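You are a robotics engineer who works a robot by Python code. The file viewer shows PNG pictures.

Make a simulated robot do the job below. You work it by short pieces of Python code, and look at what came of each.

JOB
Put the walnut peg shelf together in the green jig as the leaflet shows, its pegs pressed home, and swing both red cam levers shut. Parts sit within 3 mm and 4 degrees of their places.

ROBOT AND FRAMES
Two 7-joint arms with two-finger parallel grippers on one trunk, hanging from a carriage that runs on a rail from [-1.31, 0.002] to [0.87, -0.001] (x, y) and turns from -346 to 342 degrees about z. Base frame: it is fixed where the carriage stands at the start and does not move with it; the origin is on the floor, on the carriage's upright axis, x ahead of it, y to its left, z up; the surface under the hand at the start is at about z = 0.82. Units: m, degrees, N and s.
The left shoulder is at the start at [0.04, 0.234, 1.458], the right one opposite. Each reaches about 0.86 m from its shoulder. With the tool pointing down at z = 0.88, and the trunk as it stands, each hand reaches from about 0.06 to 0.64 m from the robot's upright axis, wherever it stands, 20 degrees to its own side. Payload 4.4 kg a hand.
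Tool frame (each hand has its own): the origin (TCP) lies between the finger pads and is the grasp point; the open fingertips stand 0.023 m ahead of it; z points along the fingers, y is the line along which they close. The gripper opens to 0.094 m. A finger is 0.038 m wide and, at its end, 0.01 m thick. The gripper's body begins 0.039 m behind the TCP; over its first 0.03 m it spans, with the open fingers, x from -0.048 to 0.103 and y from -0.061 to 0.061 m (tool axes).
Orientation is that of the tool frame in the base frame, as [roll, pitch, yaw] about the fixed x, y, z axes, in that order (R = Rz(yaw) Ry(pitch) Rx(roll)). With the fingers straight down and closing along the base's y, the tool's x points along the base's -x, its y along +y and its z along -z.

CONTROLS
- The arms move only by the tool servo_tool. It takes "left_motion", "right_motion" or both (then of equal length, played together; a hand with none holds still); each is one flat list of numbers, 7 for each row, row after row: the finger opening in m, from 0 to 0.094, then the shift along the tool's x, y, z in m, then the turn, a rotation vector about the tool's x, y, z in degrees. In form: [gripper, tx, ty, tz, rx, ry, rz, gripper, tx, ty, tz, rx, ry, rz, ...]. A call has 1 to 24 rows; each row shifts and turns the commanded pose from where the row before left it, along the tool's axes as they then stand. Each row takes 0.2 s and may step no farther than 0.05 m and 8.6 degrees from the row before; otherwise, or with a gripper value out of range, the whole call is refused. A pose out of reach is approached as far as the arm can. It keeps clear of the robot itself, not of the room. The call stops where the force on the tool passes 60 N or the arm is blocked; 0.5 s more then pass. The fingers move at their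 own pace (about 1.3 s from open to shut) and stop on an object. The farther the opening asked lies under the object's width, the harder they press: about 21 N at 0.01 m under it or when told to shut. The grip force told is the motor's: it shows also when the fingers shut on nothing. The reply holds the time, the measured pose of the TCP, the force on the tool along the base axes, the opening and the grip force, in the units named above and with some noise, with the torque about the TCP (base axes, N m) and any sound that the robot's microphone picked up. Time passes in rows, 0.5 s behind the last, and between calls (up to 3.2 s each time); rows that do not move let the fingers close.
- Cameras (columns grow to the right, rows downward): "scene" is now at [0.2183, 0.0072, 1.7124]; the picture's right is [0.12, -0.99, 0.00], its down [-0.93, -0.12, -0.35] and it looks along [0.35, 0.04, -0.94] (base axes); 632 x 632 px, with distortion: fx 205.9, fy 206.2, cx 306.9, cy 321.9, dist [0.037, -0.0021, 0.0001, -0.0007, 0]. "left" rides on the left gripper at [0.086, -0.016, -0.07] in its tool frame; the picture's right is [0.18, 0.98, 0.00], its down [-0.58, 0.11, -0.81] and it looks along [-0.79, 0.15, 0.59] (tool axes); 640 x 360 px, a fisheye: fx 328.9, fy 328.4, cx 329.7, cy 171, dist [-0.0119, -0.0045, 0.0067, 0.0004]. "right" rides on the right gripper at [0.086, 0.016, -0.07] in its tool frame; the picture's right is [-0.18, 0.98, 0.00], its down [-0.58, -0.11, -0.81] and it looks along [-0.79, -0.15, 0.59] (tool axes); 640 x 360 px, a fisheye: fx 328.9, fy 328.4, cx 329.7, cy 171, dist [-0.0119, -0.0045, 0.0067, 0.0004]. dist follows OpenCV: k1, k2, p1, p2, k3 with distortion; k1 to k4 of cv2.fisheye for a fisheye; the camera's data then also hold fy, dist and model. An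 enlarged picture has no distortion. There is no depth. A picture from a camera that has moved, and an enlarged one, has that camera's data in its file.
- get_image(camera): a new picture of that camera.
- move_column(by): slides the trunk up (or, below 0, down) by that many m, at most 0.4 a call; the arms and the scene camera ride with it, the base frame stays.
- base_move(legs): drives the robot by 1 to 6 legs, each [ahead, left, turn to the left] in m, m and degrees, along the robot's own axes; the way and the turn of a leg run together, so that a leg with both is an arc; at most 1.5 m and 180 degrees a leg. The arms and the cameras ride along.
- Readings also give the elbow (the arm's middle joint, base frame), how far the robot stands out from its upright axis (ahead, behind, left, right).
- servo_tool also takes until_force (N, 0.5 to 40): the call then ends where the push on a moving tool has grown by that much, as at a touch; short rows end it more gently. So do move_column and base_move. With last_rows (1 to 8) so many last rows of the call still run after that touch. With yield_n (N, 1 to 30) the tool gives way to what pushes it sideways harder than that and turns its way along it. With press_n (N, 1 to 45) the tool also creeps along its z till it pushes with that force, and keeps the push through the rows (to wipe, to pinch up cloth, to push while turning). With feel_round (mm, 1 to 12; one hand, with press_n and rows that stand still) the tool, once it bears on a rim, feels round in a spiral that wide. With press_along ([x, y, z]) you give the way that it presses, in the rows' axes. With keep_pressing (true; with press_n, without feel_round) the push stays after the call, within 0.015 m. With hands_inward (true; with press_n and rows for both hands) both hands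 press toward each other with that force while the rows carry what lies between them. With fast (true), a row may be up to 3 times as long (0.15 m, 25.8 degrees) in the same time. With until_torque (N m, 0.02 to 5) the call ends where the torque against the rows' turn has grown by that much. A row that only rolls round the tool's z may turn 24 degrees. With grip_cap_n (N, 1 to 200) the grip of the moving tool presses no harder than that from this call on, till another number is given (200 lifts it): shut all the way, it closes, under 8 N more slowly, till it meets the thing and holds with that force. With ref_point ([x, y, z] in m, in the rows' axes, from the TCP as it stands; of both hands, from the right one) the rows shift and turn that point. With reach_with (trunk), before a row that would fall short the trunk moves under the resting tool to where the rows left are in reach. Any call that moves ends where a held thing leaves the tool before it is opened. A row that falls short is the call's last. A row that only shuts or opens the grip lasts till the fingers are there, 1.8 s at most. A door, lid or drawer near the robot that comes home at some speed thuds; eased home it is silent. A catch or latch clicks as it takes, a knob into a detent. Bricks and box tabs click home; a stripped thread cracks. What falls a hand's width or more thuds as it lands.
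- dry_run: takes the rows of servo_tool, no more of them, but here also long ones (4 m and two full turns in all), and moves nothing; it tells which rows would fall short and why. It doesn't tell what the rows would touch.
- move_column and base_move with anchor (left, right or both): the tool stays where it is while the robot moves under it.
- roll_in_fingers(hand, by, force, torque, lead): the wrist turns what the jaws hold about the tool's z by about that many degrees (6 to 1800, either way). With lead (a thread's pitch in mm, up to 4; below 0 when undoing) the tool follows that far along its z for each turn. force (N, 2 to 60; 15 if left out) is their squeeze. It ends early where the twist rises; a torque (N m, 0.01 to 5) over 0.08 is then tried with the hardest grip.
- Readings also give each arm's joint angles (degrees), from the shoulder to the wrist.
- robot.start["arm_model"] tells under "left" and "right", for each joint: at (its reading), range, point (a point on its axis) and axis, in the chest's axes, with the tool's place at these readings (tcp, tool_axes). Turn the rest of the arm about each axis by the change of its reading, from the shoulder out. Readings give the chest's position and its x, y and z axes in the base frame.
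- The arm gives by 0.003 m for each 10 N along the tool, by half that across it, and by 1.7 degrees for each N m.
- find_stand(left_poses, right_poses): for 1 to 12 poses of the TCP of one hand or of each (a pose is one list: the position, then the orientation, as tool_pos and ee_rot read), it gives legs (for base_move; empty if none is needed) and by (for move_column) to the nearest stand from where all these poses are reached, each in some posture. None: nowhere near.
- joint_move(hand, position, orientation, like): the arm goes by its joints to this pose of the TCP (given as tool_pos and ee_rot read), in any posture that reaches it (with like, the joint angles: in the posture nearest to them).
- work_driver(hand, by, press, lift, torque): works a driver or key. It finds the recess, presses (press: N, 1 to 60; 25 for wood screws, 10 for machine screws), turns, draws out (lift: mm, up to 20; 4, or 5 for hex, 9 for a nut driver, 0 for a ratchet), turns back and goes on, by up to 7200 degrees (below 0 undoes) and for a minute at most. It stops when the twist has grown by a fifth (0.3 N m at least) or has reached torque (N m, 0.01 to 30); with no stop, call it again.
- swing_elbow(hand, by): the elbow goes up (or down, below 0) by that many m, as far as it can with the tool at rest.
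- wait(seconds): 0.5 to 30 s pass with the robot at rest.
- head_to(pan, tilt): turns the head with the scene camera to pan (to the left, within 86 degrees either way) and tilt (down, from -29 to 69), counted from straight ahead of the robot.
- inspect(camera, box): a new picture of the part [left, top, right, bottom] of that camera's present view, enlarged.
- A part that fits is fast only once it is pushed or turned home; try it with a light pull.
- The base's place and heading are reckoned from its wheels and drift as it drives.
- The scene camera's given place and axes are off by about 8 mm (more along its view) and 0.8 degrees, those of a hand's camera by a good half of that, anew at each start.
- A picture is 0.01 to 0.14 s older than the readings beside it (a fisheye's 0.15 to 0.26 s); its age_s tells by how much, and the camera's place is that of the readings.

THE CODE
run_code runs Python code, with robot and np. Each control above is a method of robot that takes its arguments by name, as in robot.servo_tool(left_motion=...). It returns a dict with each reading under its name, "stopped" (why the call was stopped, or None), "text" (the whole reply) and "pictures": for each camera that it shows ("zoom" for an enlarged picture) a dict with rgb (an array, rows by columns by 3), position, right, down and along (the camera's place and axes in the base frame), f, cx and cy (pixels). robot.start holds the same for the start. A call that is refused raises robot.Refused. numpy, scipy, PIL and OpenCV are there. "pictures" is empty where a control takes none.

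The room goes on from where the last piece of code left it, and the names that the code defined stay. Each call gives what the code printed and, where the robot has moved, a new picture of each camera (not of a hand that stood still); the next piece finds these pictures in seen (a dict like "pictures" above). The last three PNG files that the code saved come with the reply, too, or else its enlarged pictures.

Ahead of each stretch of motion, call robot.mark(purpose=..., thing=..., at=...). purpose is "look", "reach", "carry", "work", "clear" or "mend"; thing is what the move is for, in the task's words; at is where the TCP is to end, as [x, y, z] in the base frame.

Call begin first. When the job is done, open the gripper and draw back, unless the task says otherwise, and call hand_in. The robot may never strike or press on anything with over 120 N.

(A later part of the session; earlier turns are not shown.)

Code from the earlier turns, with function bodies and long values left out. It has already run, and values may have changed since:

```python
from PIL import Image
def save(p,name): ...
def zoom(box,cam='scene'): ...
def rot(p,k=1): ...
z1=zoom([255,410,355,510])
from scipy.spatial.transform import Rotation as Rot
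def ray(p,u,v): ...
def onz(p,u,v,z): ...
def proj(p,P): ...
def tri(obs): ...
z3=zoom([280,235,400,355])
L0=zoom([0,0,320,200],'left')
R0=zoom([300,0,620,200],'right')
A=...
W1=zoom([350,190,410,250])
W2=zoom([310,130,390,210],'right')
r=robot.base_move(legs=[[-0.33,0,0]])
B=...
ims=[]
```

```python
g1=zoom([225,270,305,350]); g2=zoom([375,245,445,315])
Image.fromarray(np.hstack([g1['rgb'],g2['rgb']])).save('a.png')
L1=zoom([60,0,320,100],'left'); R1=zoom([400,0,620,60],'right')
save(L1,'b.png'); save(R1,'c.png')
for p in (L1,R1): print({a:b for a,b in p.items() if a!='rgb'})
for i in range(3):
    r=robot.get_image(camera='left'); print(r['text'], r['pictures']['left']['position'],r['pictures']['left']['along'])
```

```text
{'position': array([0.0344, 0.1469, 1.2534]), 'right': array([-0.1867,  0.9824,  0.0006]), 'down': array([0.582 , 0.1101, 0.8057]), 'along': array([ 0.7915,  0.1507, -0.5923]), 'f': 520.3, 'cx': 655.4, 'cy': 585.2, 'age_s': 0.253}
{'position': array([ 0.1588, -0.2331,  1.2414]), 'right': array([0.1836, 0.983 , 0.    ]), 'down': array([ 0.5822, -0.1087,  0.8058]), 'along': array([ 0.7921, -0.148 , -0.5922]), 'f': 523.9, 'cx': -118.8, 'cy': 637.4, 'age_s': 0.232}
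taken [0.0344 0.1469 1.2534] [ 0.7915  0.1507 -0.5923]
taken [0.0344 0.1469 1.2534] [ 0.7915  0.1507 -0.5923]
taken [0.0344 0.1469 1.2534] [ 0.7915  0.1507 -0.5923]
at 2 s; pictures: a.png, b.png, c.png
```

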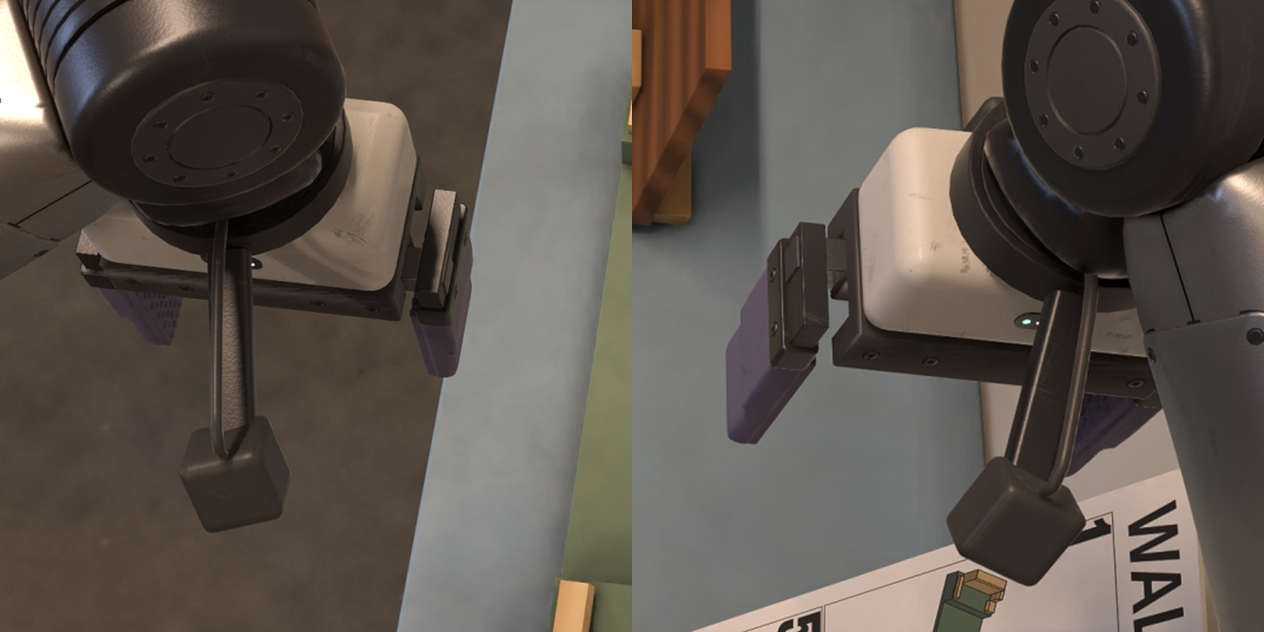

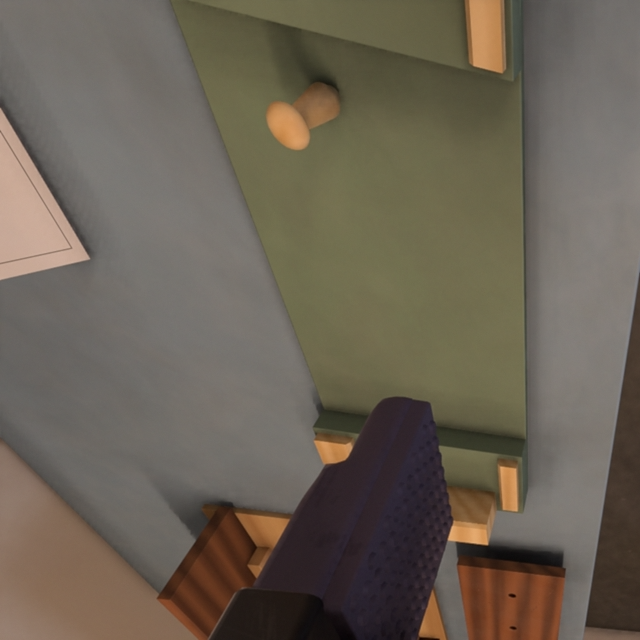

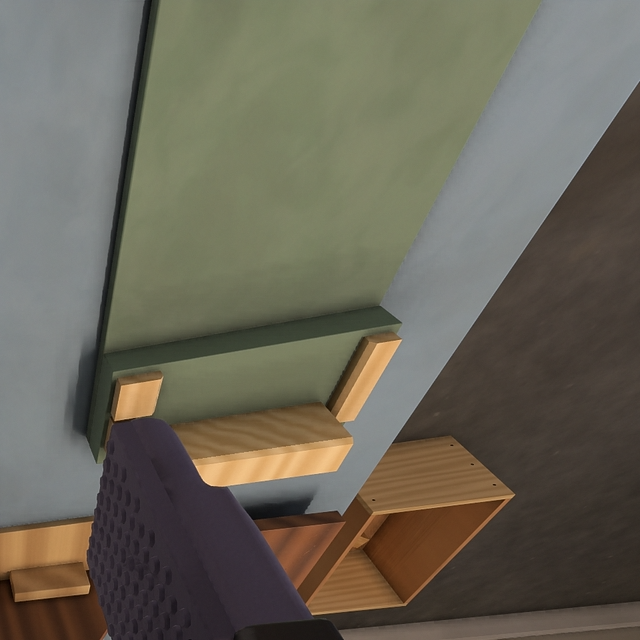

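```python
from scipy.optimize import least_squares
from scipy.sparse import lil_matrix
OBS=[]  # (pic, name,u,v,sigma)
def tag(p,cam,stand):
    p['cam']=cam;p['stand']=stand;p['key']=(cam,tuple(np.round(p['position'],4)),tuple(np.round(p['along'],4)));return p
def add(p,cam,stand,d,s=1.0):
    tag(p,cam,stand)
    for n,(u,v) in d.items(): OBS.append((p,n,u,v,s))
add(z1,'scene',0,dict(pj=(372,116),pl=(55.5,373),pr=(540.5,453),cl=(236,342),cr=(388.5,364),jnl=(131,432),jnr=(476,484),snl=(173,145),snr=(496,189)))
add(A['far'],'scene',0,dict(jfl=(107,141),jfr=(532,190),sfl=(82,319),sfr=(520,370),stl=(166,118),str_=(483,155)))
add(A['board'],'scene',0,dict(h1=(191,484.5),h2=(211.5,357.5),h3=(231,238.5),h4=(249,125.5),bfl=(160,45),bfr=(362,69),bnr=(294,585),bnl=(64,555)))
add(A['rack'],'scene',0,dict(rnl=(58,560),rfl=(97,128),tnl=(445,537),tnr=(467,539),tfl=(439,23),tfr=(458,24)))
add(z3,'scene',0,dict(tab=(79,37)))
add(W1,'scene',0,dict(wc=(197,334)),2)
add(W2,'right',0,dict(wc=(278,276),tfr=(387,398),tfl=(447,394)),2)
add(B['jig'],'scene',1,dict(jfl=(217,84),sfl=(202,183),sfr=(481,211),stl=(257,46),str_=(458,66)))
add(B['near'],'scene',1,dict(pj=(345,113),cl=(167,381),cr=(370,406),jnl=(26,508),jnr=(485,566),snl=(75,182),snr=(508,231),pr=(572,507)))
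add(B['pegs'],'scene',1,dict(pl=(163.5,143.5)))
add(B['rack'],'scene',1,dict(h1=(112,391),h2=(125.5,310.5),h3=(138,234.5),h4=(150,162.5),bfl=(85,111),bfr=(230.5,126),bnr=(185,453),bnl=(23,435),rnl=(246,495),rfl=(274,187),tnl=(553,422),tnr=(571,424),tfl=(551,67),tfr=(566,68),tab=(52,80)))
add(L0,'left',0,dict(h1=(516.5,482.5),h2=(519,526.5),h3=(520.5,559),h4=(521.5,585),bnr=(466.5,436),bnl=(564.5,455),jfl=(527,350),sfl=(525,232),sfr=(269,156),stl=(488,357),rnl=(430,411)))
add(R0,'right',0,dict(h1=(521,76.5),h2=(444,212),h3=(391.5,303),h4=(354.5,368.5)))
add(L1,'left',1,dict(pj=(288,125),snl=(514,82),sfr=(313,428),sfl=(524,456),jfl=(524,512),h1=(512,596),h2=(513,628),bnr=(458,563),bnl=(566,577)))
add(R1,'right',1,dict(sfl=(402,322),sfr=(113,370)))
def Rm(p):
    M=np.stack([p['right'],p['down'],p['along']],1); U,_,V=np.linalg.svd(M); return U@V
CAL={c:np.zeros(6) for c in('scene','left','right')}; DR={}; VE={}; PT={}
def corr(p,cal=None,dr=None,ve=None):
    cal=CAL[p['cam']] if cal is None else cal
    dr=DR.get(p['stand'],np.zeros(3)) if dr is None else dr
    ve=VE.get(p['key'],np.zeros(6)) if ve is None else ve
    R=Rm(p); pos=np.array(p['position'])+R@(cal[:3]+ve[:3]); R=R@Rot.from_rotvec(cal[3:]+ve[3:]).as_matrix()
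    c=np.array([STX[p['stand']],0,0]); Z=Rot.from_rotvec([0,0,dr[2]]).as_matrix()
    pos=Z@(pos-c)+c+[dr[0],dr[1],0]; R=Z@R
    q=dict(p); q.update(position=pos,right=R[:,0],down=R[:,1],along=R[:,2]); return q
STX={0:0.0,1:-0.333}
SAMEZ=[['h1','h2','h3','h4','bfl','bfr','bnr','bnl'],['jnl','jnr','snl','snr','jfl','jfr','sfl','sfr'],['stl','str_'],['cl','cr'],['pl','pr'],['tnl','tnr','tfl','tfr'],['rnl','rfl']]
EXTRA=[]
def BA(verbose=True):
    names=sorted({o[1] for o in OBS}); keys=sorted({o[0]['key'] for o in OBS}); stands=sorted({o[0]['stand'] for o in OBS}); cams=list(CAL)
    for n in names:
        if n not in PT:
            ob=[(corr(o[0]),o[2],o[3]) for o in OBS if o[1]==n]
            PT[n]=tri(ob)[0] if len({o[0]['key'] for o in ob})>1 else onz(*ob[0],0.86)
    rep={o[0]['key']:o[0] for o in OBS}
    loc=[]
    for p,n,u,v,s in OBS:
        q=dict(p);q.update(right=np.eye(3)[0],down=np.eye(3)[1],along=np.eye(3)[2]); d=ray(q,u,v)[1]
        d2=ray(q,u+1,v)[1]; d3=ray(q,u,v+1)[1]; J=np.linalg.pinv(np.stack([d2-d,d3-d],1)); loc.append((d,J/s))
    D=np.array([l[0] for l in loc]);JJ=np.array([l[1] for l in loc]); ki=np.array([keys.index(o[0]['key']) for o in OBS]); ni=np.array([names.index(o[1]) for o in OBS])
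    x0=np.concatenate([CAL[c] for c in cams]+[DR.get(s,np.zeros(3)) for s in stands]+[VE.get(k,np.zeros(6)) for k in keys]+[PT[n] for n in names])
    a=18;b=a+3*len(stands);c=b+6*len(keys)
    def un(x): return x[:a].reshape(3,6),x[a:b].reshape(-1,3),x[b:c].reshape(-1,6),x[c:].reshape(-1,3)
    def f(x):
        cal,dr,ve,P=un(x); pos=[];Rs=[]
        for i,k in enumerate(keys):
            p=rep[k];q=corr(p,cal[cams.index(p['cam'])],dr[stands.index(p['stand'])],ve[i]);pos.append(q['position']);Rs.append(np.stack([q['right'],q['down'],q['along']]))
        pos=np.array(pos);Rs=np.array(Rs)
        v=np.einsum('nij,nj->ni',Rs[ki],P[ni]-pos[ki]);v/=np.linalg.norm(v,axis=1)[:,None]
        e=np.einsum('nij,nj->ni',JJ,v-D); m=np.linalg.norm(e,axis=1)[:,None]; e=e/(1+(m/2.5)**2)**.25
        res=[e.ravel(),cal[0,:3]/[.006,.006,.01],cal[0,3:]/np.radians(.7),cal[1:,:3].ravel()/.004,cal[1:,3:].ravel()/np.radians(.4),ve[:,:3].ravel()/.0004,ve[:,3:].ravel()/np.radians(.04),dr[0]/1e-5]
        for i in range(1,len(stands)): res.append((dr[i]-dr[i-1])/[.005,.0015,.002])
        for g in SAMEZ:
            z=np.array([P[names.index(n),2] for n in g if n in names])
            if len(z): res.append((z-z.mean())/.0002)
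        Pd=dict(zip(names,P))
        for fn in EXTRA: res.append(np.atleast_1d(fn(Pd,dict(zip(stands,dr)),dict(zip(cams,cal)))))
        return np.concatenate(res)
    s=least_squares(f,x0,x_scale=1e-3,method='lm')
    cal,dr,ve,P=un(s.x); sd=np.sqrt(np.diag(np.linalg.pinv(s.jac.T@s.jac))); _c,_d,_v,_P=un(sd)
    CAL.update(zip(cams,cal));DR.update(zip(stands,dr));VE.update(zip(keys,ve));PT.update(zip(names,P))
    e=np.linalg.norm(s.fun[:2*len(OBS)].reshape(-1,2),axis=1)
    print('rms',np.sqrt((e**2).mean()).round(2),'worst',[(OBS[i][0]['cam'],OBS[i][0]['stand'],OBS[i][1],float(e[i].round(1))) for i in np.argsort(-e)[:5]])
    for i,cn in enumerate(cams): print(cn,(cal[i,:3]*1000).round(1),np.degrees(cal[i,3:]).round(2),'+-',(_c[i,:3]*1000).round(1),np.degrees(_c[i,3:]).round(2))
    print({k:(v*1000).round(1) for k,v in DR.items()})
    for i,n in enumerate(names):
        if verbose is True or (verbose and n in verbose): print(n,P[i],(_P[i]*1000).round(1))
BA()
```

```text
rms 0.72 worst [('left', 1, 'bnr', 1.9), ('right', 1, 'sfr', 1.9), ('scene', 1, 'snl', 1.8), ('scene', 0, 'sfl', 1.5), ('left', 1, 'sfl', 1.4)]
scene [ 0.  -1.4  4. ] [0.75 0.02 0.22] +- [3.5 2.9 5.2] [0.09 0.21 0.2 ]
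left [ 1.5 -1.4 -3.8] [-0.67 -0.02  0.15] +- [3.2 2.9 2.8] [0.16 0.23 0.25]
right [-0.2  1.4  3.2] [-0.26  0.19  0.1 ] +- [3.2 2.9 3. ] [0.19 0.25 0.22]
{0: array([0., 0., 0.]), 1: array([ 2.2,  0.3, -0.5])}
bfl [0.9281 0.1267 0.8667] [5.8 3.8 5.1]
bfr [ 0.9247 -0.0034  0.8667] [5.7 3.5 5.1]
bnl [0.5691 0.1339 0.8667] [3.2 3.4 5.1]
bnr [0.5667 0.0043 0.8666] [3.1 3.1 5.1]
cl [0.0318 0.0344 0.8856] [4.5 3.2 5.1]
cr [ 0.0317 -0.0474  0.8856] [4.5 3.2 5.1]
h1 [0.6214 0.0682 0.8667] [3.4 3.2 5.1]
h2 [0.7051 0.0665 0.8667] [4.  3.3 5.1]
h3 [0.7886 0.0647 0.8667] [4.6 3.4 5.1]
h4 [0.8726 0.0631 0.8667] [5.3 3.5 5.1]
jfl [0.4657 0.0844 0.8602] [2.9 3.2 5.1]
jfr [ 0.4658 -0.1028  0.8602] [2.9 3.1 5.1]
jnl [-0.0215  0.0856  0.8602] [5.  3.5 5.1]
jnr [-0.022  -0.1007  0.8602] [5.  3.4 5.1]
pj [ 0.1485 -0.0259  0.8985] [3.7 3.  4.9]
pl [0.0067 0.1271 0.8854] [4.8 3.6 5.1]
pr [ 0.0021 -0.1298  0.8854] [4.8 3.4 5.1]
rfl [ 0.8968 -0.0486  0.8328] [5.9 3.5 5.7]
rnl [ 0.5592 -0.048   0.8328] [3.3 3.1 5.7]
sfl [0.3869 0.0846 0.8602] [2.8 3.2 5.1]
sfr [ 0.3868 -0.1026  0.8603] [2.8 3.1 5.1]
snl [0.1169 0.0852 0.8602] [4.  3.3 5.1]
snr [ 0.1169 -0.1012  0.8602] [3.9 3.2 5.1]
stl [0.4637 0.0568 0.9117] [2.8 3.  4.8]
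str_ [ 0.4635 -0.0751  0.9117] [2.9 3.  4.9]
tab [1.016  0.1684 0.8248] [8.6 4.3 7.5]
tfl [ 0.9049 -0.2522  0.9618] [5.8 3.9 4.6]
tfr [ 0.9048 -0.2644  0.9617] [5.9 4.  4.6]
tnl [ 0.5483 -0.2505  0.9618] [3.3 3.6 4.6]
tnr [ 0.5484 -0.2628  0.9618] [3.3 3.7 4.6]
wc [ 2.1236 -0.4386 -0.0056] [55.  14.2 48.3]
at 2 s; pictures: none, as the robot has not moved
```

```python
from scipy.spatial.transform import Slerp
ST={}
def upd(r):
    for k,v in r.items():
        if k not in('pictures','text'): ST[k]=v
    return r
ST.update({'left_tool_pos':[0.1224,0.1633,1.1837],'left_ee_rot':[-180,0,-179.9],'right_tool_pos':[0.2455,-0.2492,1.1712],'right_ee_rot':[180,0,-179.9]})
GR={'left':0.094,'right':0.094}
def pose(h): return np.array(ST[h+'_tool_pos'],float),Rot.from_euler('xyz',ST[h+'_ee_rot'],degrees=True)
def down(yaw=0,tx=0,ty=0):
    return Rot.from_euler('z',yaw,degrees=True)*Rot.from_euler('xy',[tx,ty],degrees=True)*Rot.from_euler('xyz',[180,0,180],degrees=True)
def dense(p0,R0,wps,rad):
    P=[np.array(p0,float)]+[np.array(w[0],float) for w in wps]; Rs=[R0]
    for w in wps: Rs.append(w[1] if len(w)>1 and w[1] is not None else Rs[-1])
    L=[max(np.linalg.norm(P[i+1]-P[i]),np.degrees((Rs[i].inv()*Rs[i+1]).magnitude())*0.0058,1e-6) for i in range(len(wps))]
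    return P,Rs,np.array(L)
def sample(P,Rs,L,s,rad):
    S=np.r_[0,np.cumsum(L)]; sl=Slerp(S,Rot.concatenate(Rs)); Pa=np.array(P)
    lin=lambda t: np.array([np.interp(t,S,Pa[:,k]) for k in range(3)])
    out=[]
    for t in s:
        t=min(t,S[-1]); p=lin(t)
        for i in range(1,len(S)-1):
            r=min(rad,L[i-1]*.5,L[i]*.5)
            if abs(t-S[i])<r:
                a=(t-S[i]+r)/(2*r); p=(1-a)**2*lin(S[i]-r)+2*a*(1-a)*Pa[i]+a*a*lin(S[i]+r)
        out.append((p,sl(t)))
    return out
def profile(T,v,ramp=2):
    n=1
    while True:
        w=np.array([min(1,(i+1)/(ramp+1),(n-i)/(ramp+1)) for i in range(n)])
        if w.sum()*v>=T: return np.cumsum(w)/w.sum()*T
        n+=1
def torows(p0,R0,poses,g):
    rows=[]
    for i,(p,R) in enumerate(poses):
        gi=g[i] if hasattr(g,'__len__') else g
        rows.append([float(gi)]+list(map(float,R0.inv().apply(p-p0)))+list(map(float,(R0.inv()*R).as_rotvec(degrees=True)))); p0,R0=p,R
    return rows
def show(r,hs):
    print('t',r.get('time'),'stopped:',r['stopped'])
    for h in hs: print(' ',h,r[h+'_tool_pos'],r[h+'_ee_rot'],'F',r[h+'_force'],'T',r[h+'_ft_torque'],'w',r[h+'_width'],r[h+'_finger_force'],'elb',r[h+'_elbow'],'q',r[h+'_joint angles'])
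    known=('time','left_','right_','trunk travel','robot x','stands out','chest','head pan')
    for l in r['text'].split('\n'):
        if not l.startswith(known) or 'mean' in l: print('  >',l)
    print('  out',r.get('stands out'),'chest',r.get('chest position'))
def move(left=None,right=None,gl=None,gr=None,v=0.045,rad=0.04,ramp=2,hold=0,dry=False,quiet=False,**kw):
    W={h:w for h,w in(('left',left),('right',right)) if w is not None}; G={'left':gl,'right':gr}
    D={h:dense(*pose(h),w,rad) for h,w in W.items()}
    L=np.max([d[2] for d in D.values()],0); s=profile(L.sum(),v,ramp); rows={}
    for h in W:
        g=GR[h] if G[h] is None else G[h]
        ps=sample(D[h][0],D[h][1],L,s,rad); ps+=[ps[-1]]*hold
        if isinstance(g,tuple): g=[g[0] if t<g[2] else g[1] for t in list(s)+[s[-1]]*hold]
        rows[h]=torows(*pose(h),ps,g)
    n=len(s)+hold
    if dry:
        a={}
        for h in W:
            ps=sample(D[h][0],D[h][1],L,np.linspace(0,L.sum(),min(n,24)+1)[1:],rad); a[h+'_motion']=sum(torows(*pose(h),ps,GR[h]),[])
        t=robot.dry_run(**a)['text']; print(n,'rows;',t); return t
    for i in range(0,n,24):
        r=upd(robot.servo_tool(**{h+'_motion':sum(rows[h][i:i+24],[]) for h in W},**kw))
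        for h in W: GR[h]=rows[h][min(i+24,n)-1][0]
        if r['stopped']: break
    if not quiet: show(r,W)
    return r
def grip(h,g,n=1,**kw):
    r=upd(robot.servo_tool(**{h+'_motion':[g,0,0,0,0,0,0]*n},**kw)); GR[h]=g; show(r,[h]); return r
w=[([0.1463,-0.026,1.03],down()),([0.1463,-0.026,0.97],down())]
if 'every row' in move(left=w,dry=True):
    robot.mark(purpose='reach',thing='peg standing in the jig',at=[0.146,-0.026,0.895])
    r=move(left=w,gl=0.05)
```

```text
9 rows; every row is in reach
t 4.8 stopped: None
  left [0.1462, -0.0251, 0.9711] [179.9, -0.1, -179.9] F [0.7, 0.2, 0.3] T [0.0, 0.03, 0.02] w 0.0503 0.1 elb [-0.0298, 0.2431, 1.193] q [43.3, 5.8, -73.0, 71.2, 42.9, -83.9, 60.8]
  > left joints allow a turn about the tool's z of: [250.0, -140.0]
  out [0.632, 0.094, 0.32, 0.447] chest [-0.3338, 0.0006, 1.4583]
at 5 s; pictures: scene, left
```

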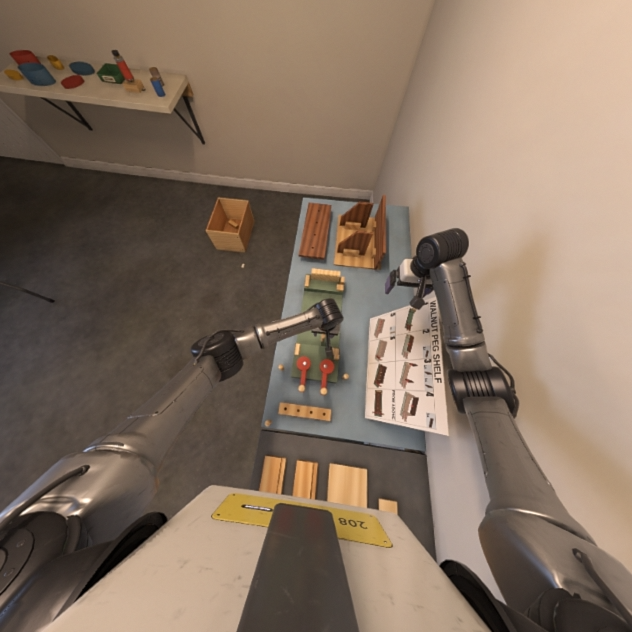

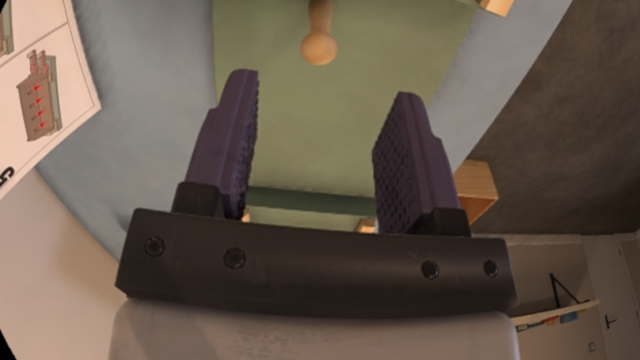

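```python
L2=zoom([140,0,540,160],'left'); L2p=zoom([255,0,385,50],'left'); L2f=zoom([200,60,460,240],'left')
save(L2,'a.png');save(L2p,'b.png');save(L2f,'c.png')
for p in (L2,L2p,L2f): tag(p,'left',1); print(p['f'],p['cx'],p['cy'])
print(proj(corr(L2p),PT['pj']),proj(corr(L2),[PT['snl'],PT['snr']]))
```

```text
402.9 297.4 466.0
1439.7 369.0 1021.6
732.0 319.0 374.0
[[339.2807 474.0622]] [[556.3623 237.3912]
 [ 97.8307 139.039 ]]
at 5 s; pictures: a.png, b.png, c.png
```

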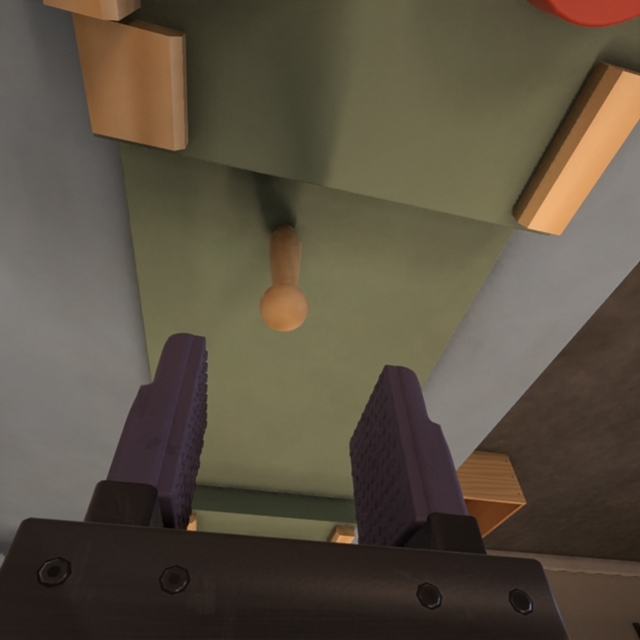

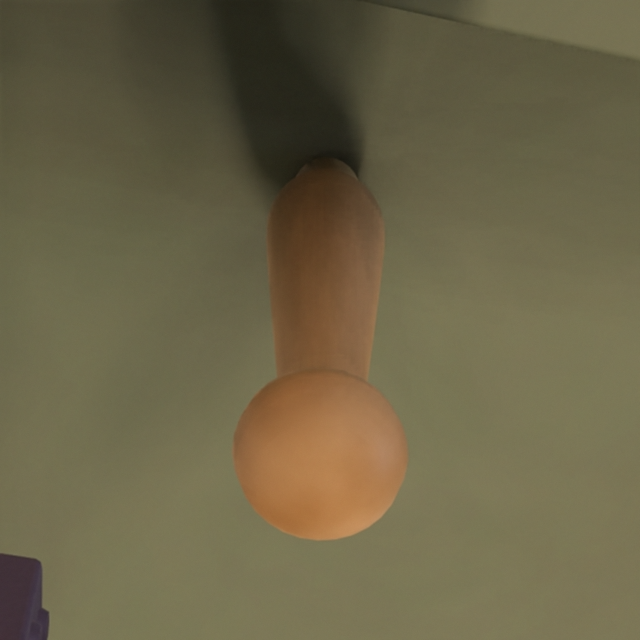

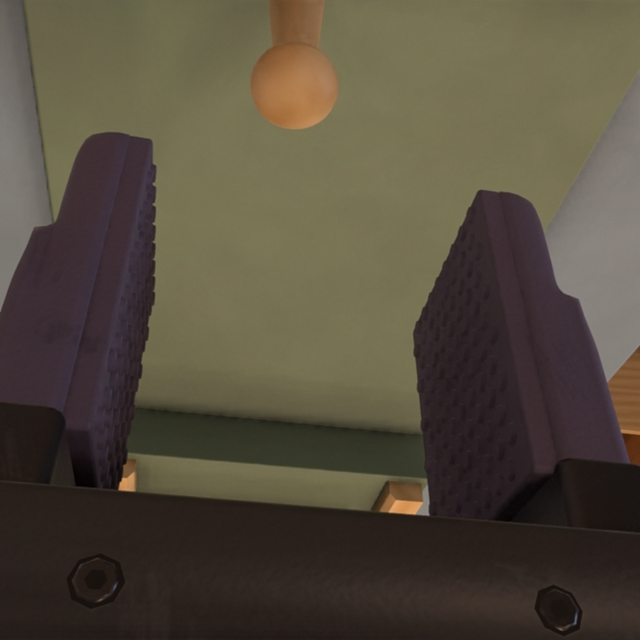

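```python
def toolcam(p,h):
    P,R=pose(h); return R.inv().apply(np.array(p['position'])-P),R.inv().as_matrix()@Rm(p)
print(toolcam(L2f,'left')); print(toolcam(R1,'right'))
MT={}
for h,s in(('left',1),('right',-1)):
    al=np.array([-0.792,0.1488*s,0.592]); al/=np.linalg.norm(al); rt=np.array([0.1846*s,0.9828,0]); rt-=al*(al@rt); rt/=np.linalg.norm(rt)
    MT[h]=(np.array([0.0865,-0.0162*s,-0.070]),np.stack([rt,np.cross(al,rt),al],1))
def intool(p,cal=None):
    cal=CAL[p['cam']] if cal is None else cal
    t,R=MT[p['cam']]; t=t+R@cal[:3]; R=R@Rot.from_rotvec(cal[3:]).as_matrix()
    q=dict(p); q.update(position=t,right=R[:,0],down=R[:,1],along=R[:,2]); return q
pts=np.array([[.019,-.02515,.023],[.019,.02515,.023],[-.019,-.02515,.023],[-.019,.02515,.023],[.019,-.02515,-.023],[.019,.02515,-.023]])
print(proj(intool(L2f,np.zeros(6)),pts)); print(proj(intool(L2f),pts))
Rf=tag(zoom([100,40,580,240],'right'),'right',1)
save(Rf,'a.png')
f1=tag(zoom([205,60,285,225],'left'),'left',1); f2=tag(zoom([365,80,445,230],'left'),'left',1)
def gam(a,g=.55): return (255*(a/255.)**g).astype(np.uint8)
Image.fromarray(gam(np.hstack([f1['rgb'],f2['rgb']]))).save('b.png')
f3=tag(zoom([130,85,250,235],'right'),'right',1); f4=tag(zoom([440,45,560,210],'right'),'right',1)
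Image.fromarray(gam(np.hstack([f3['rgb'],f4['rgb']]))).save('c.png')
```

```text
(array([ 0.0889, -0.0162, -0.0681]), array([[ 0.1846, -0.5809, -0.7928],
       [ 0.9828,  0.1077,  0.15  ],
       [-0.0018, -0.8068,  0.5908]]))
(array([ 0.0863,  0.0161, -0.0701]), array([[-0.1853, -0.582 , -0.7918],
       [ 0.9827, -0.1097, -0.1494],
       [ 0.    , -0.8058,  0.5922]]))
[[173.8114 123.7068]
 [498.8421 175.1346]
 [168.233  296.4693]
 [425.9797 328.2733]
 [124.369  377.8439]
 [554.862  423.5345]]
[[168.247  132.4007]
 [484.2165 180.4993]
 [164.6262 297.4825]
 [416.1938 327.3737]
 [120.8722 381.6599]
 [533.4239 423.3076]]
at 5 s; pictures: a.png, b.png, c.png
```

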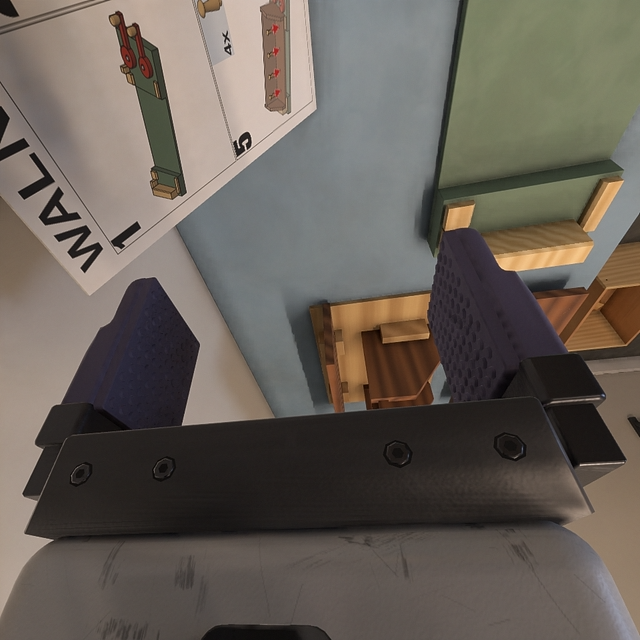

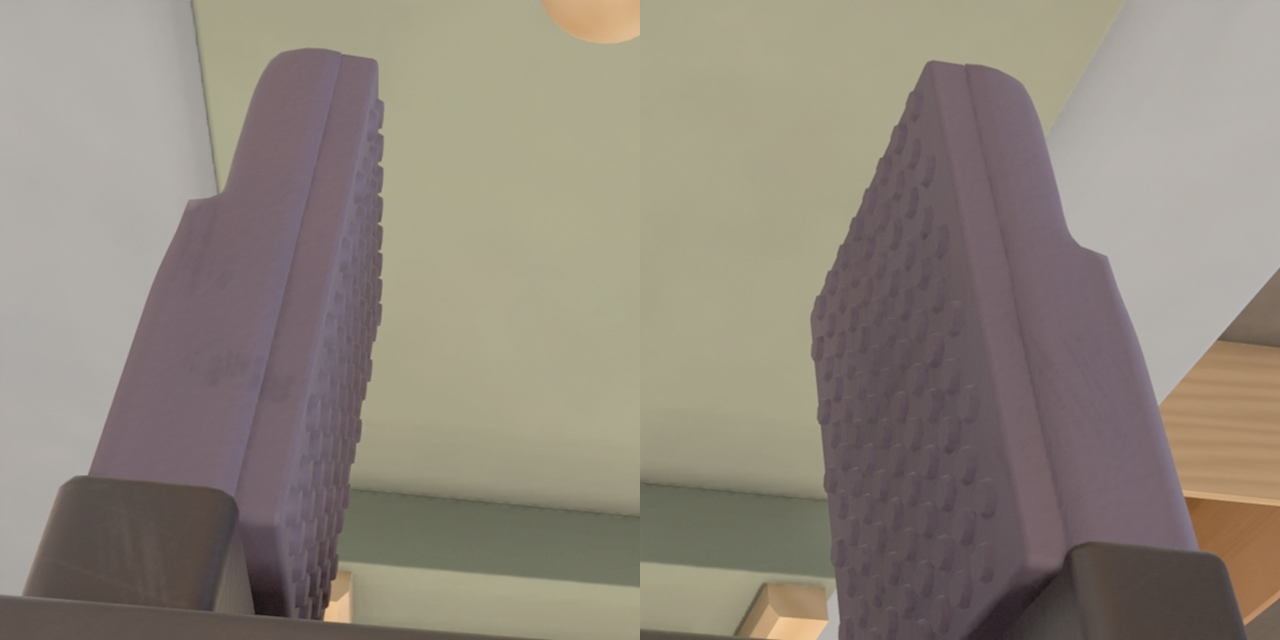

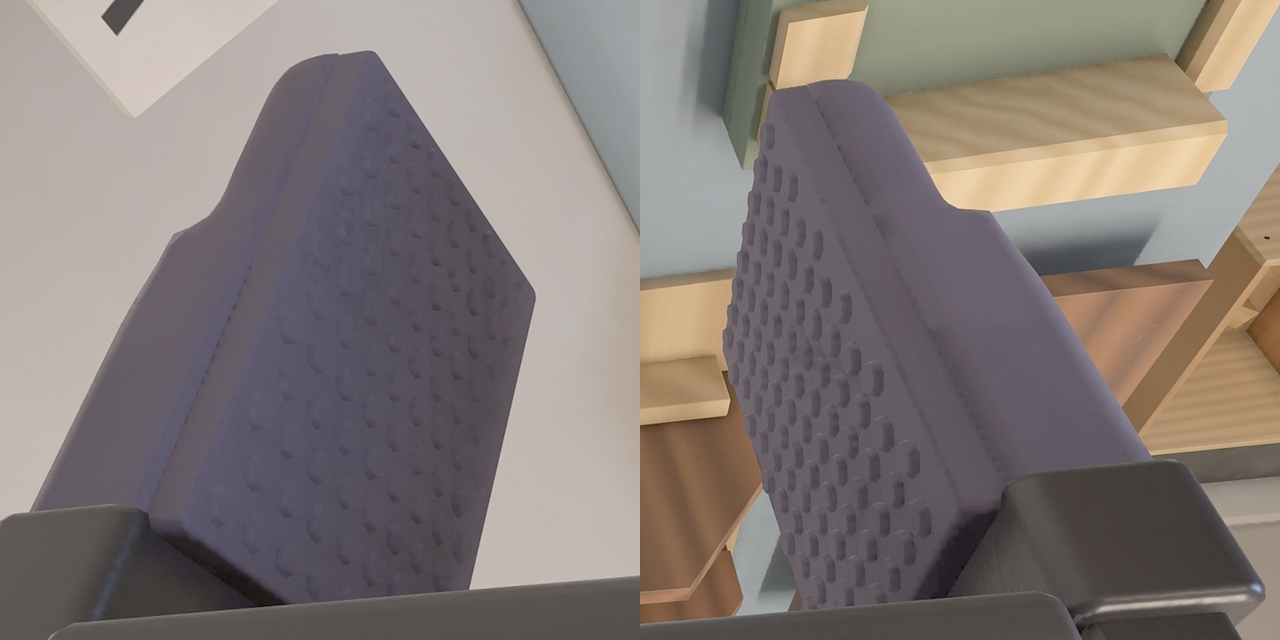

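```python
print(L2f['position'],L2f['along'])
for i in range(4):
    r=upd(robot.wait(seconds=0.5)); p=robot.get_image(camera='left')['pictures']['left']; s=robot.get_image(camera='scene')['pictures']['scene']
    print(r['time'],r['left_tool_pos'],r['left_ee_rot'],r['right_tool_pos'],p['position'],p['along'],toolcam(p,'left')[0],s['position'],s['along'],r['chest position'],r['left_force'])
```

```text
[ 0.0574 -0.0416  1.0393] [ 0.7915  0.1524 -0.5919]
5.3 [0.146, -0.0252, 0.9713] [179.9, 0.0, -179.9] [0.245, -0.249, 1.1712] [ 0.0573 -0.0417  1.0395] [ 0.7916  0.1523 -0.5917] [ 0.0887 -0.0162 -0.0682] [-0.1157  0.008   1.7123] [ 0.3492  0.0438 -0.936 ] [-0.3338, 0.0006, 1.4583] [-0.9, 0.0, -0.1]
5.8 [0.1461, -0.0251, 0.9713] [179.9, 0.0, -179.9] [0.245, -0.249, 1.1712] [ 0.0573 -0.0416  1.0396] [ 0.7916  0.1524 -0.5917] [ 0.0888 -0.0162 -0.0683] [-0.1157  0.008   1.7123] [ 0.3492  0.0438 -0.936 ] [-0.3338, 0.0006, 1.4583] [0.0, 0.2, 0.0]
6.3 [0.1461, -0.0251, 0.9713] [179.9, 0.0, -179.9] [0.245, -0.249, 1.1712] [ 0.0574 -0.0416  1.0396] [ 0.7916  0.1525 -0.5917] [ 0.0887 -0.0162 -0.0683] [-0.1157  0.008   1.7123] [ 0.3492  0.0438 -0.936 ] [-0.3338, 0.0006, 1.4583] [1.1, 0.3, -0.2]
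6.8 [0.1461, -0.0251, 0.9713] [179.9, 0.0, -179.9] [0.245, -0.249, 1.1712] [ 0.0574 -0.0416  1.0396] [ 0.7916  0.1525 -0.5917] [ 0.0887 -0.0162 -0.0683] [-0.1157  0.008   1.7123] [ 0.3492  0.0438 -0.936 ] [-0.3338, 0.0006, 1.4583] [-0.1, -0.4, 0.5]
at 7 s; pictures: scene
```

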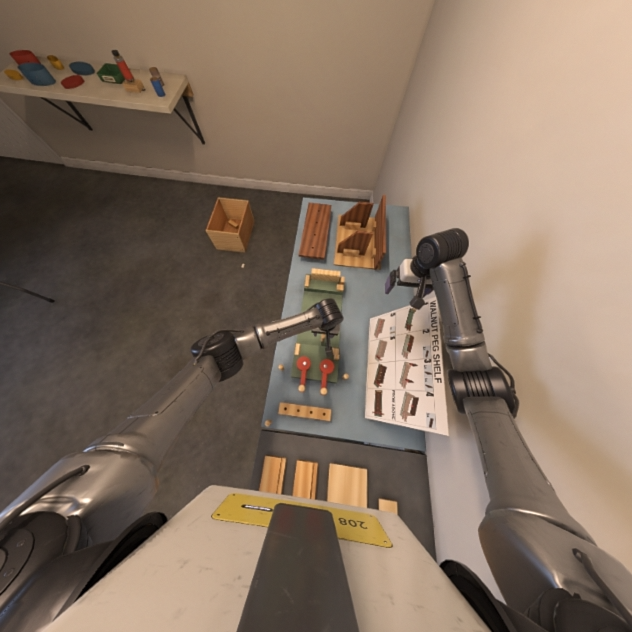

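```python
def FK(h,q):
    m=robot.start['arm_model'][h]; R=np.eye(3);t=np.zeros(3);pts=[]
    for i in range(7):
        p=np.array(m['point'][i]);a=np.array(m['axis'][i]);a=a/np.linalg.norm(a); pts.append(R@p+t)
        Ri=Rot.from_rotvec(a*np.radians(q[i]-m['at'][i])).as_matrix(); t=t+R@(p-Ri@p); R=R@Ri
    return R@np.array(m['tcp'])+t,R@np.array(m['tool_axes']).T,np.array(pts)
for h in('left','right'):
    t,R,_=FK(h,ST[h+'_joint angles']); C=np.array(ST['chest axes']).T
    print(h,ST[h+'_joint angles'],C@t+ST['chest position'],ST[h+'_tool_pos'],Rot.from_matrix(C@R).as_euler('xyz',degrees=True))
add(L2p,'left',1,dict(pj=(321,455)),2)
TO=[(f1,lambda g:[g[0],-.02515-g[1],g[2]],378,59),(f1,lambda g:[g[0],-.02515-g[1],g[3]],282,528),
(f2,lambda g:[g[0],.02515+g[1],g[2]],288,60),(f2,lambda g:[-g[0],.02515+g[1],g[2]],170,315),(f2,lambda g:[g[0],.02515+g[1],g[3]],390,578),
(f3,lambda g:[g[0],-.0471-g[1],g[2]],374,50),(f3,lambda g:[-g[0],-.0471-g[1],g[2]],538,295),(f3,lambda g:[g[0],-.0471-g[1],g[3]],183,530),
(f4,lambda g:[g[0],.0471+g[1],g[2]],135,89),(f4,lambda g:[-g[0],.0471+g[1],g[2]],84,340),(f4,lambda g:[g[0],.0471+g[1],g[3]],328,515)]
TS=[]
for p,uv in((L2,[(53,572),(174,579),(429,595),(521,601)]),(Rf,[(80,472),(163,468),(398,453),(511,446)])):
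    for (sg,k),(u,v) in zip([(-1,5),(-1,4),(1,4),(1,5)],uv): TS.append((p,(lambda g,sg=sg,k=k:[g[6],sg*g[k],g[7]]),u,v))
def fitHE():
    def f(x):
        cal={'left':x[:6],'right':x[6:12]};g=x[12:];res=[]
        for L,s in((TO,4),(TS,1)):
            for p,fn,u,v in L: res+=list((proj(intool(p,cal[p['cam']]),fn(g))[0]-[u,v])/s)
        for c in cal: res+=list(cal[c][:3]/.004)+list((cal[c][3:]-CAL[c][3:])/np.radians(.25))
        res+=[(g[0]-.019)/.0005,(g[1]-.0004)/.0005,(g[2]-.023)/.0003]
        return np.array(res)
    s=least_squares(f,np.r_[CAL['left'],CAL['right'],.019,0,.023,-.03,.022,.04,.03,-.045],x_scale=1e-3)
    sd=np.sqrt(np.diag(np.linalg.pinv(s.jac.T@s.jac)))
    print(s.fun.round(1)); 
    for i in(0,6): print(s.x[i:i+3]*1000,np.degrees(s.x[i+3:i+6]),sd[i:i+3]*1000,np.degrees(sd[i+3:i+6]))
    print(s.x[12:]); return s.x
HE=fitHE()
```

```text
left [43.3, 5.9, -73.0, 71.3, 42.9, -83.9, 60.9] [ 0.1454 -0.0248  0.9707] [0.1461, -0.0251, 0.9713] [ 179.7752   -0.019  -179.8762]
right [42.2, 23.0, -27.3, 86.7, 38.7, -115.1, 26.2] [ 0.2449 -0.2489  1.1714] [0.245, -0.249, 1.1712] [ 179.9371   -0.0345 -179.9465]
[ 0.3  0.1 -0.7  0.9 -0.1 -0.2  0.  -0.3 -0.9 -1.5 -0.2 -0.3 -0.1 -0.7
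 -0.6  0.6 -0.3 -0.1  0.4  1.7 -0.4 -0.   0.3 -0.4  0.1  0.3  0.3  0.4
  0.2  0.2  0.4  0.9  0.2 -0.4 -0.1 -0.3  0.3 -0.5  0.7 -0.5 -1.   0.4
  0.1 -0.5 -0.1  0.3  1.  -0.6 -1.  -1.  -0.8  0.9 -0. ]
[ 2.9928 -1.9777 -4.0435] [-0.5735  0.0042  0.0282] [0.3649 0.5334 1.0317] [0.2005 0.1964 0.127 ]
[-0.2563  1.3314  4.1664] [-0.4158 -0.0622 -0.1416] [0.3504 0.5174 0.9057] [0.1929 0.1732 0.1103]
[ 0.0186  0.0008  0.023  -0.0291  0.0219  0.0398  0.026  -0.0479]
at 7 s; pictures: none, as the robot has not moved
```

```python
def HEres(x):
    cal={'left':x[:6],'right':x[6:12]};g=x[12:];res=[]
    for L,s in((TO,4),(TS,1)):
        for p,fn,u,v in L: res+=list((proj(intool(p,cal[p['cam']]),fn(g))[0]-[u,v])/s)
    return np.array(res+[(g[0]-.019)/.0005,(g[1]-.0004)/.0005,(g[2]-.023)/.0003])
r0=HEres(HE); J=np.stack([(HEres(HE+1e-6*e)-r0)/1e-6 for e in np.eye(20)],1)
Pn=np.eye(len(r0))-J[:,12:]@np.linalg.pinv(J[:,12:]); Q,HR=np.linalg.qr(Pn@J[:,:12]); Hb=Q.T@Pn@r0
EXTRA[:]=[lambda P,dr,cal: HR@(np.r_[cal['left'],cal['right']]-HE[:12])+Hb]
def retool(p,tcp):
    p.setdefault('given',np.array(p['position'])); t,R=MT[p['cam']]; Rt=Rm(p)@R.T; p['tooled']=np.array(tcp)+Rt@t; p['position']=p['tooled']; p['tcp']=np.array(tcp); p['Rt']=Rt; return p
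for p,t in((L0,[0.4557,0.1617,1.1841]),(R0,[0.5786,-0.2506,1.1705]),(W2,[0.5786,-0.2506,1.1705]),(L1,[0.1219,0.1633,1.1837]),(R1,[0.245,-0.249,1.1712]),(Rf,[0.245,-0.249,1.1712]),(L2,[0.1461,-0.0251,0.9712]),(L2p,[0.1461,-0.0251,0.9712]),(L2f,[0.1461,-0.0251,0.9712])):
    retool(p,t); print(p['cam'],(p['given']-p['tooled'])*1000)
add(B['block'],'scene',1,dict(k1=(200,232.5),k2=(301,246.5),k3=(403,260),k4=(505.5,274),p4=(60.5,342.5)))
SAMEZ[4].append('p4'); SAMEZ.append(['k1','k2','k3','k4'])
EXTRA.append(lambda P,dr,cal:(P['k1'][2]-0.84)/0.02)
BA(['pj','k1','k2','k3','k4','p4','jfl','h1','pl'])
def loc(P,stand):
    dr=DR[stand];c=np.array([STX[stand],0,0]); return Rot.from_rotvec([0,0,-dr[2]]).apply(np.array(P)-[dr[0],dr[1],0]-c)+c
print(loc(PT['pj'],1))
q=corr(L2p); dist=np.linalg.norm(PT['pj']-q['position'])
a=np.arccos(ray(q,234,452)[1]@ray(q,408,458)[1]); print('head dia',a*dist)
for z in(0.895,0.897,0.899): 
    o,d=ray(intool(L2p),321,455); print(z,o+d*((0.9712-z)-o[2])/d[2])
for z in (0.835,0.837,0.839,0.845,0.85,0.855): print(z,proj(q,[[PT['pj'][0]-.004,PT['pj'][1],z],[PT['pj'][0],PT['pj'][1]-.008,z],[PT['pj'][0],PT['pj'][1]+.008,z]]).round(0).tolist())
```

```text
left [-0.4333 -0.4827 -0.1366]
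right [0.218  0.0891 0.3248]
right [0.218  0.0891 0.3248]
left [-1.0643  0.0132 -0.3298]
right [ 0.3017 -0.208   0.1809]
right [0.0163 0.009  0.195 ]
left [-2.265   0.1102 -1.8842]
left [-2.265   0.1102 -1.8842]
left [-2.265   0.1102 -1.8842]
rms 0.74 worst [('right', 1, 'sfr', 2.1), ('scene', 1, 'snl', 1.9), ('left', 1, 'bnr', 1.6), ('scene', 0, 'pj', 1.6), ('left', 1, 'sfl', 1.5)]
scene [-2.7 -1.8  1.3] [0.7  0.22 0.11] +- [2.2 1.3 1.8] [0.08 0.14 0.13]
left [ 3.2 -1.9 -4.1] [-0.55 -0.07 -0.02] +- [0.2 0.4 1. ] [0.11 0.12 0.1 ]
right [-0.6  1.4  4.1] [-0.42  0.11 -0.11] +- [0.3 0.5 0.9] [0.14 0.13 0.09]
{0: array([0., 0., 0.]), 1: array([-0.4,  0.4, -0.6])}
h1 [0.623  0.0681 0.8628] [1.3 0.8 1.7]
jfl [0.4657 0.0844 0.8573] [1.1 0.8 1.7]
k1 [-0.1452  0.089   0.84  ] [ 2.   2.3 20. ]
k2 [-0.1455  0.0389  0.84  ] [ 1.9  1.6 20. ]
k3 [-0.1455 -0.0115  0.84  ] [ 1.9  1.5 20. ]
k4 [-0.1457 -0.0619  0.84  ] [ 1.9  2.2 20. ]
p4 [-0.1973  0.1412  0.8829] [2.  1.6 2.1]
pj [ 0.1465 -0.0267  0.897 ] [1.2 0.9 1.5]
pl [0.0039 0.1271 0.8829] [1.5 1.3 2.1]
[ 0.147  -0.0268  0.897 ]
head dia 0.01934899884252753
0.895 [-0.0026 -0.002   0.0762]
0.897 [-0.0014 -0.0022  0.0742]
0.899 [-0.0001 -0.0023  0.0722]
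0.835 [[334.0, 160.0], [271.0, 179.0], [386.0, 202.0]]
0.837 [[334.0, 166.0], [270.0, 186.0], [387.0, 209.0]]
0.839 [[333.0, 173.0], [270.0, 193.0], [387.0, 216.0]]
0.845 [[333.0, 195.0], [268.0, 215.0], [387.0, 238.0]]
0.85 [[332.0, 214.0], [266.0, 233.0], [388.0, 256.0]]
0.855 [[332.0, 233.0], [265.0, 253.0], [388.0, 276.0]]
at 7 s; pictures: none, as the robot has not moved
```

```python
STAND=1
def hz(box,cam):
    p=tag(zoom(box,cam),cam,STAND)
    return retool(p,ST[cam+'_tool_pos']) if cam!='scene' else p
def circ(p,c,rad,n=72,w=0.25,arc=None):
    # edge points of a roundish blob near centre c, radius rad (px)
    from scipy.ndimage import map_coordinates,gaussian_filter
    a=p['rgb'].astype(float); g=gaussian_filter(a,(1.2,1.2,0)); pts=[]
    rs=np.arange(rad*(1-w),rad*(1+w),.25)
    for t in (np.linspace(0,2*np.pi,n,endpoint=False) if arc is None else np.radians(np.linspace(*arc,n))):
        u=c[0]+rs*np.cos(t);v=c[1]+rs*np.sin(t)
        pr=np.stack([map_coordinates(g[...,k],[v,u],order=1) for k in range(3)],1); i=np.argmax(np.linalg.norm(np.gradient(pr,axis=0),axis=1)); pts.append((u[i],v[i]))
    return np.array(pts)
r=move(left=[([0.1473,-0.0272,0.893],down())],gl=0.036,v=0.03)
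p=hz([240,40,420,220],'left'); save(p,'a.png'); Pg=p
print(proj(corr(p),PT['pj']),proj(intool(p),[0,0,-0.004]))
```

```text
t 8.2 stopped: None
  left [0.1464, -0.0285, 0.8928] [179.9, -0.1, -179.9] F [0.6, 0.2, -1.1] T [-0.03, -0.01, 0.01] w 0.0364 0.2 elb [-0.0476, 0.2064, 1.1779] q [40.1, 0.0, -73.8, 53.7, 40.5, -72.3, 54.5]
  > left joints allow a turn about the tool's z of: [240.0, -130.0]
  out [0.632, 0.094, 0.297, 0.447] chest [-0.3338, 0.0006, 1.4583]
[[304.6841 474.0176]] [[289.6949 467.6808]]
at 8 s; pictures: scene, left, a.png
```

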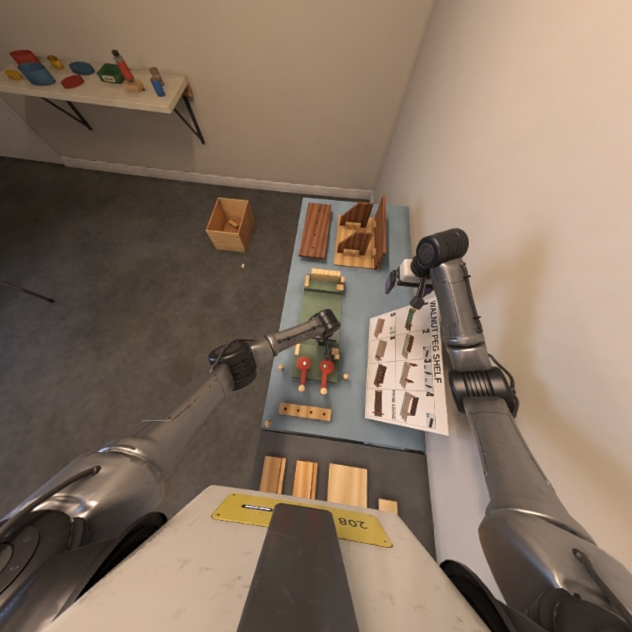

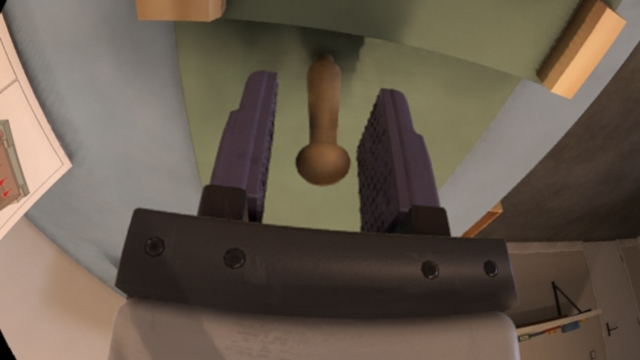

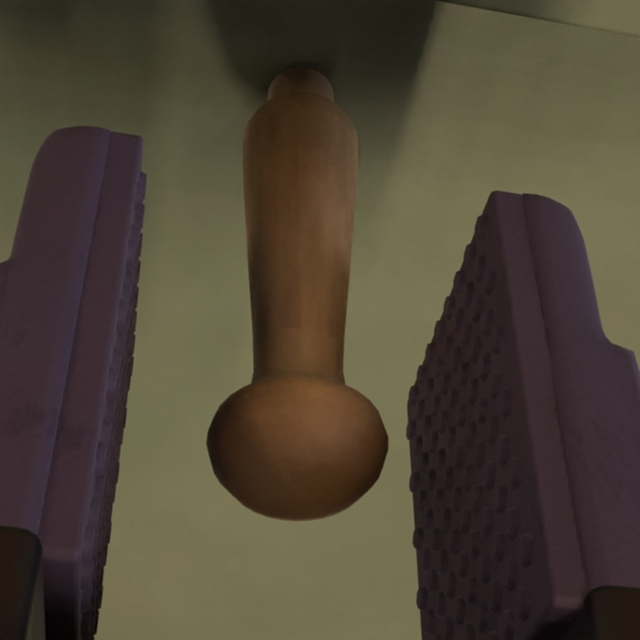

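```python
print((Pg['given']-Pg['tooled'])*1000, Pg['f'])
def use(p,k): q=dict(p); q['position']=p[k]; return corr(q,ve=np.zeros(6),dr=np.zeros(3))
for k in('tooled','given'):
    X,e=tri([(use(L2p,k),321,455),(use(Pg,k),297,447)]); print(k,X,e, tri([(use(L2p,k),321,455),(use(Pg,k),297,447),(use(L1,k),288,125)]))
    # tenon near-bottom rim
    print('  rim',tri([(use(L2p,k),328,157),(use(Pg,k),301,66)]))
for x in(-0.002,0,0.002,0.004):
    o,d=ray(intool(Pg),297,447); H=o+d*(x-o[0])/d[0]; o2,d2=ray(intool(Pg),301,66); T=o2+d2*(x+0.004-o2[0])/d2[0]
    print(H,T,'dia',np.arccos(ray(Pg,207,443)[1]@ray(Pg,388,447)[1])*np.linalg.norm(H-o),np.arccos(ray(Pg,267,97)[1]@ray(Pg,334,102)[1])*np.linalg.norm(T-o))
```

```text
[-0.2523 -0.4198 -1.7756] 1073.0
tooled [ 0.1523 -0.0265  0.8894] [0.2, 0.2] (array([ 0.1475, -0.0274,  0.8944]), [1.5, 1.0, 0.7])
  rim (array([ 0.1502, -0.027 ,  0.8186]), [0.2, 0.2])
given [ 0.1483 -0.0271  0.8904] [0.7, 0.7] (array([ 0.146 , -0.0277,  0.893 ]), [1.1, 0.8, 0.6])
  rim (array([ 0.1446, -0.0278,  0.8248]), [0.6, 0.6])
[-0.002   0.0011  0.0004] [0.002  0.0001 0.0653] dia 0.019923972567412417 0.009664187644879557
[ 0.      0.0008 -0.0011] [ 0.004  -0.0002  0.0622] dia 0.019497453623911226 0.00944804936046052
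[ 0.002   0.0004 -0.0027] [ 0.006  -0.0005  0.0592] dia 0.019070934680410035 0.009231911076041486
[ 0.004   0.0001 -0.0042] [ 0.008  -0.0008  0.0561] dia 0.01864441573690884 0.00901577279162245
at 8 s; pictures: none, as the robot has not moved
```

```python
add(Pg,'left',1,dict(pj=(297,447)),3)
r=grip('left',0.0)
Pg2=hz([240,40,420,220],'left'); save(Pg2,'a.png'); print((Pg2['given']-Pg2['tooled'])*1000)
```

```text
t 9.2 stopped: None
  left [0.1464, -0.0282, 0.8929] [-179.7, 0.0, -179.9] F [-0.8, 0.1, -0.6] T [0.01, -0.01, 0.04] w 0.0187 21.2 elb [-0.0454, 0.2086, 1.178] q [40.0, 0.2, -73.6, 54.1, 40.6, -72.0, 54.4]
  > left_mean force: [-0.25, 0.11, 0.2]
  > right_mean force: [-0.05, 0.0, 0.11]
  > left joints allow a turn about the tool's z of: [240.0, -130.0]
  out [0.632, 0.094, 0.298, 0.447] chest [-0.3338, 0.0006, 1.4583]
[-0.9655  0.2267 -0.5972]
at 9 s; pictures: scene, left, a.png
```

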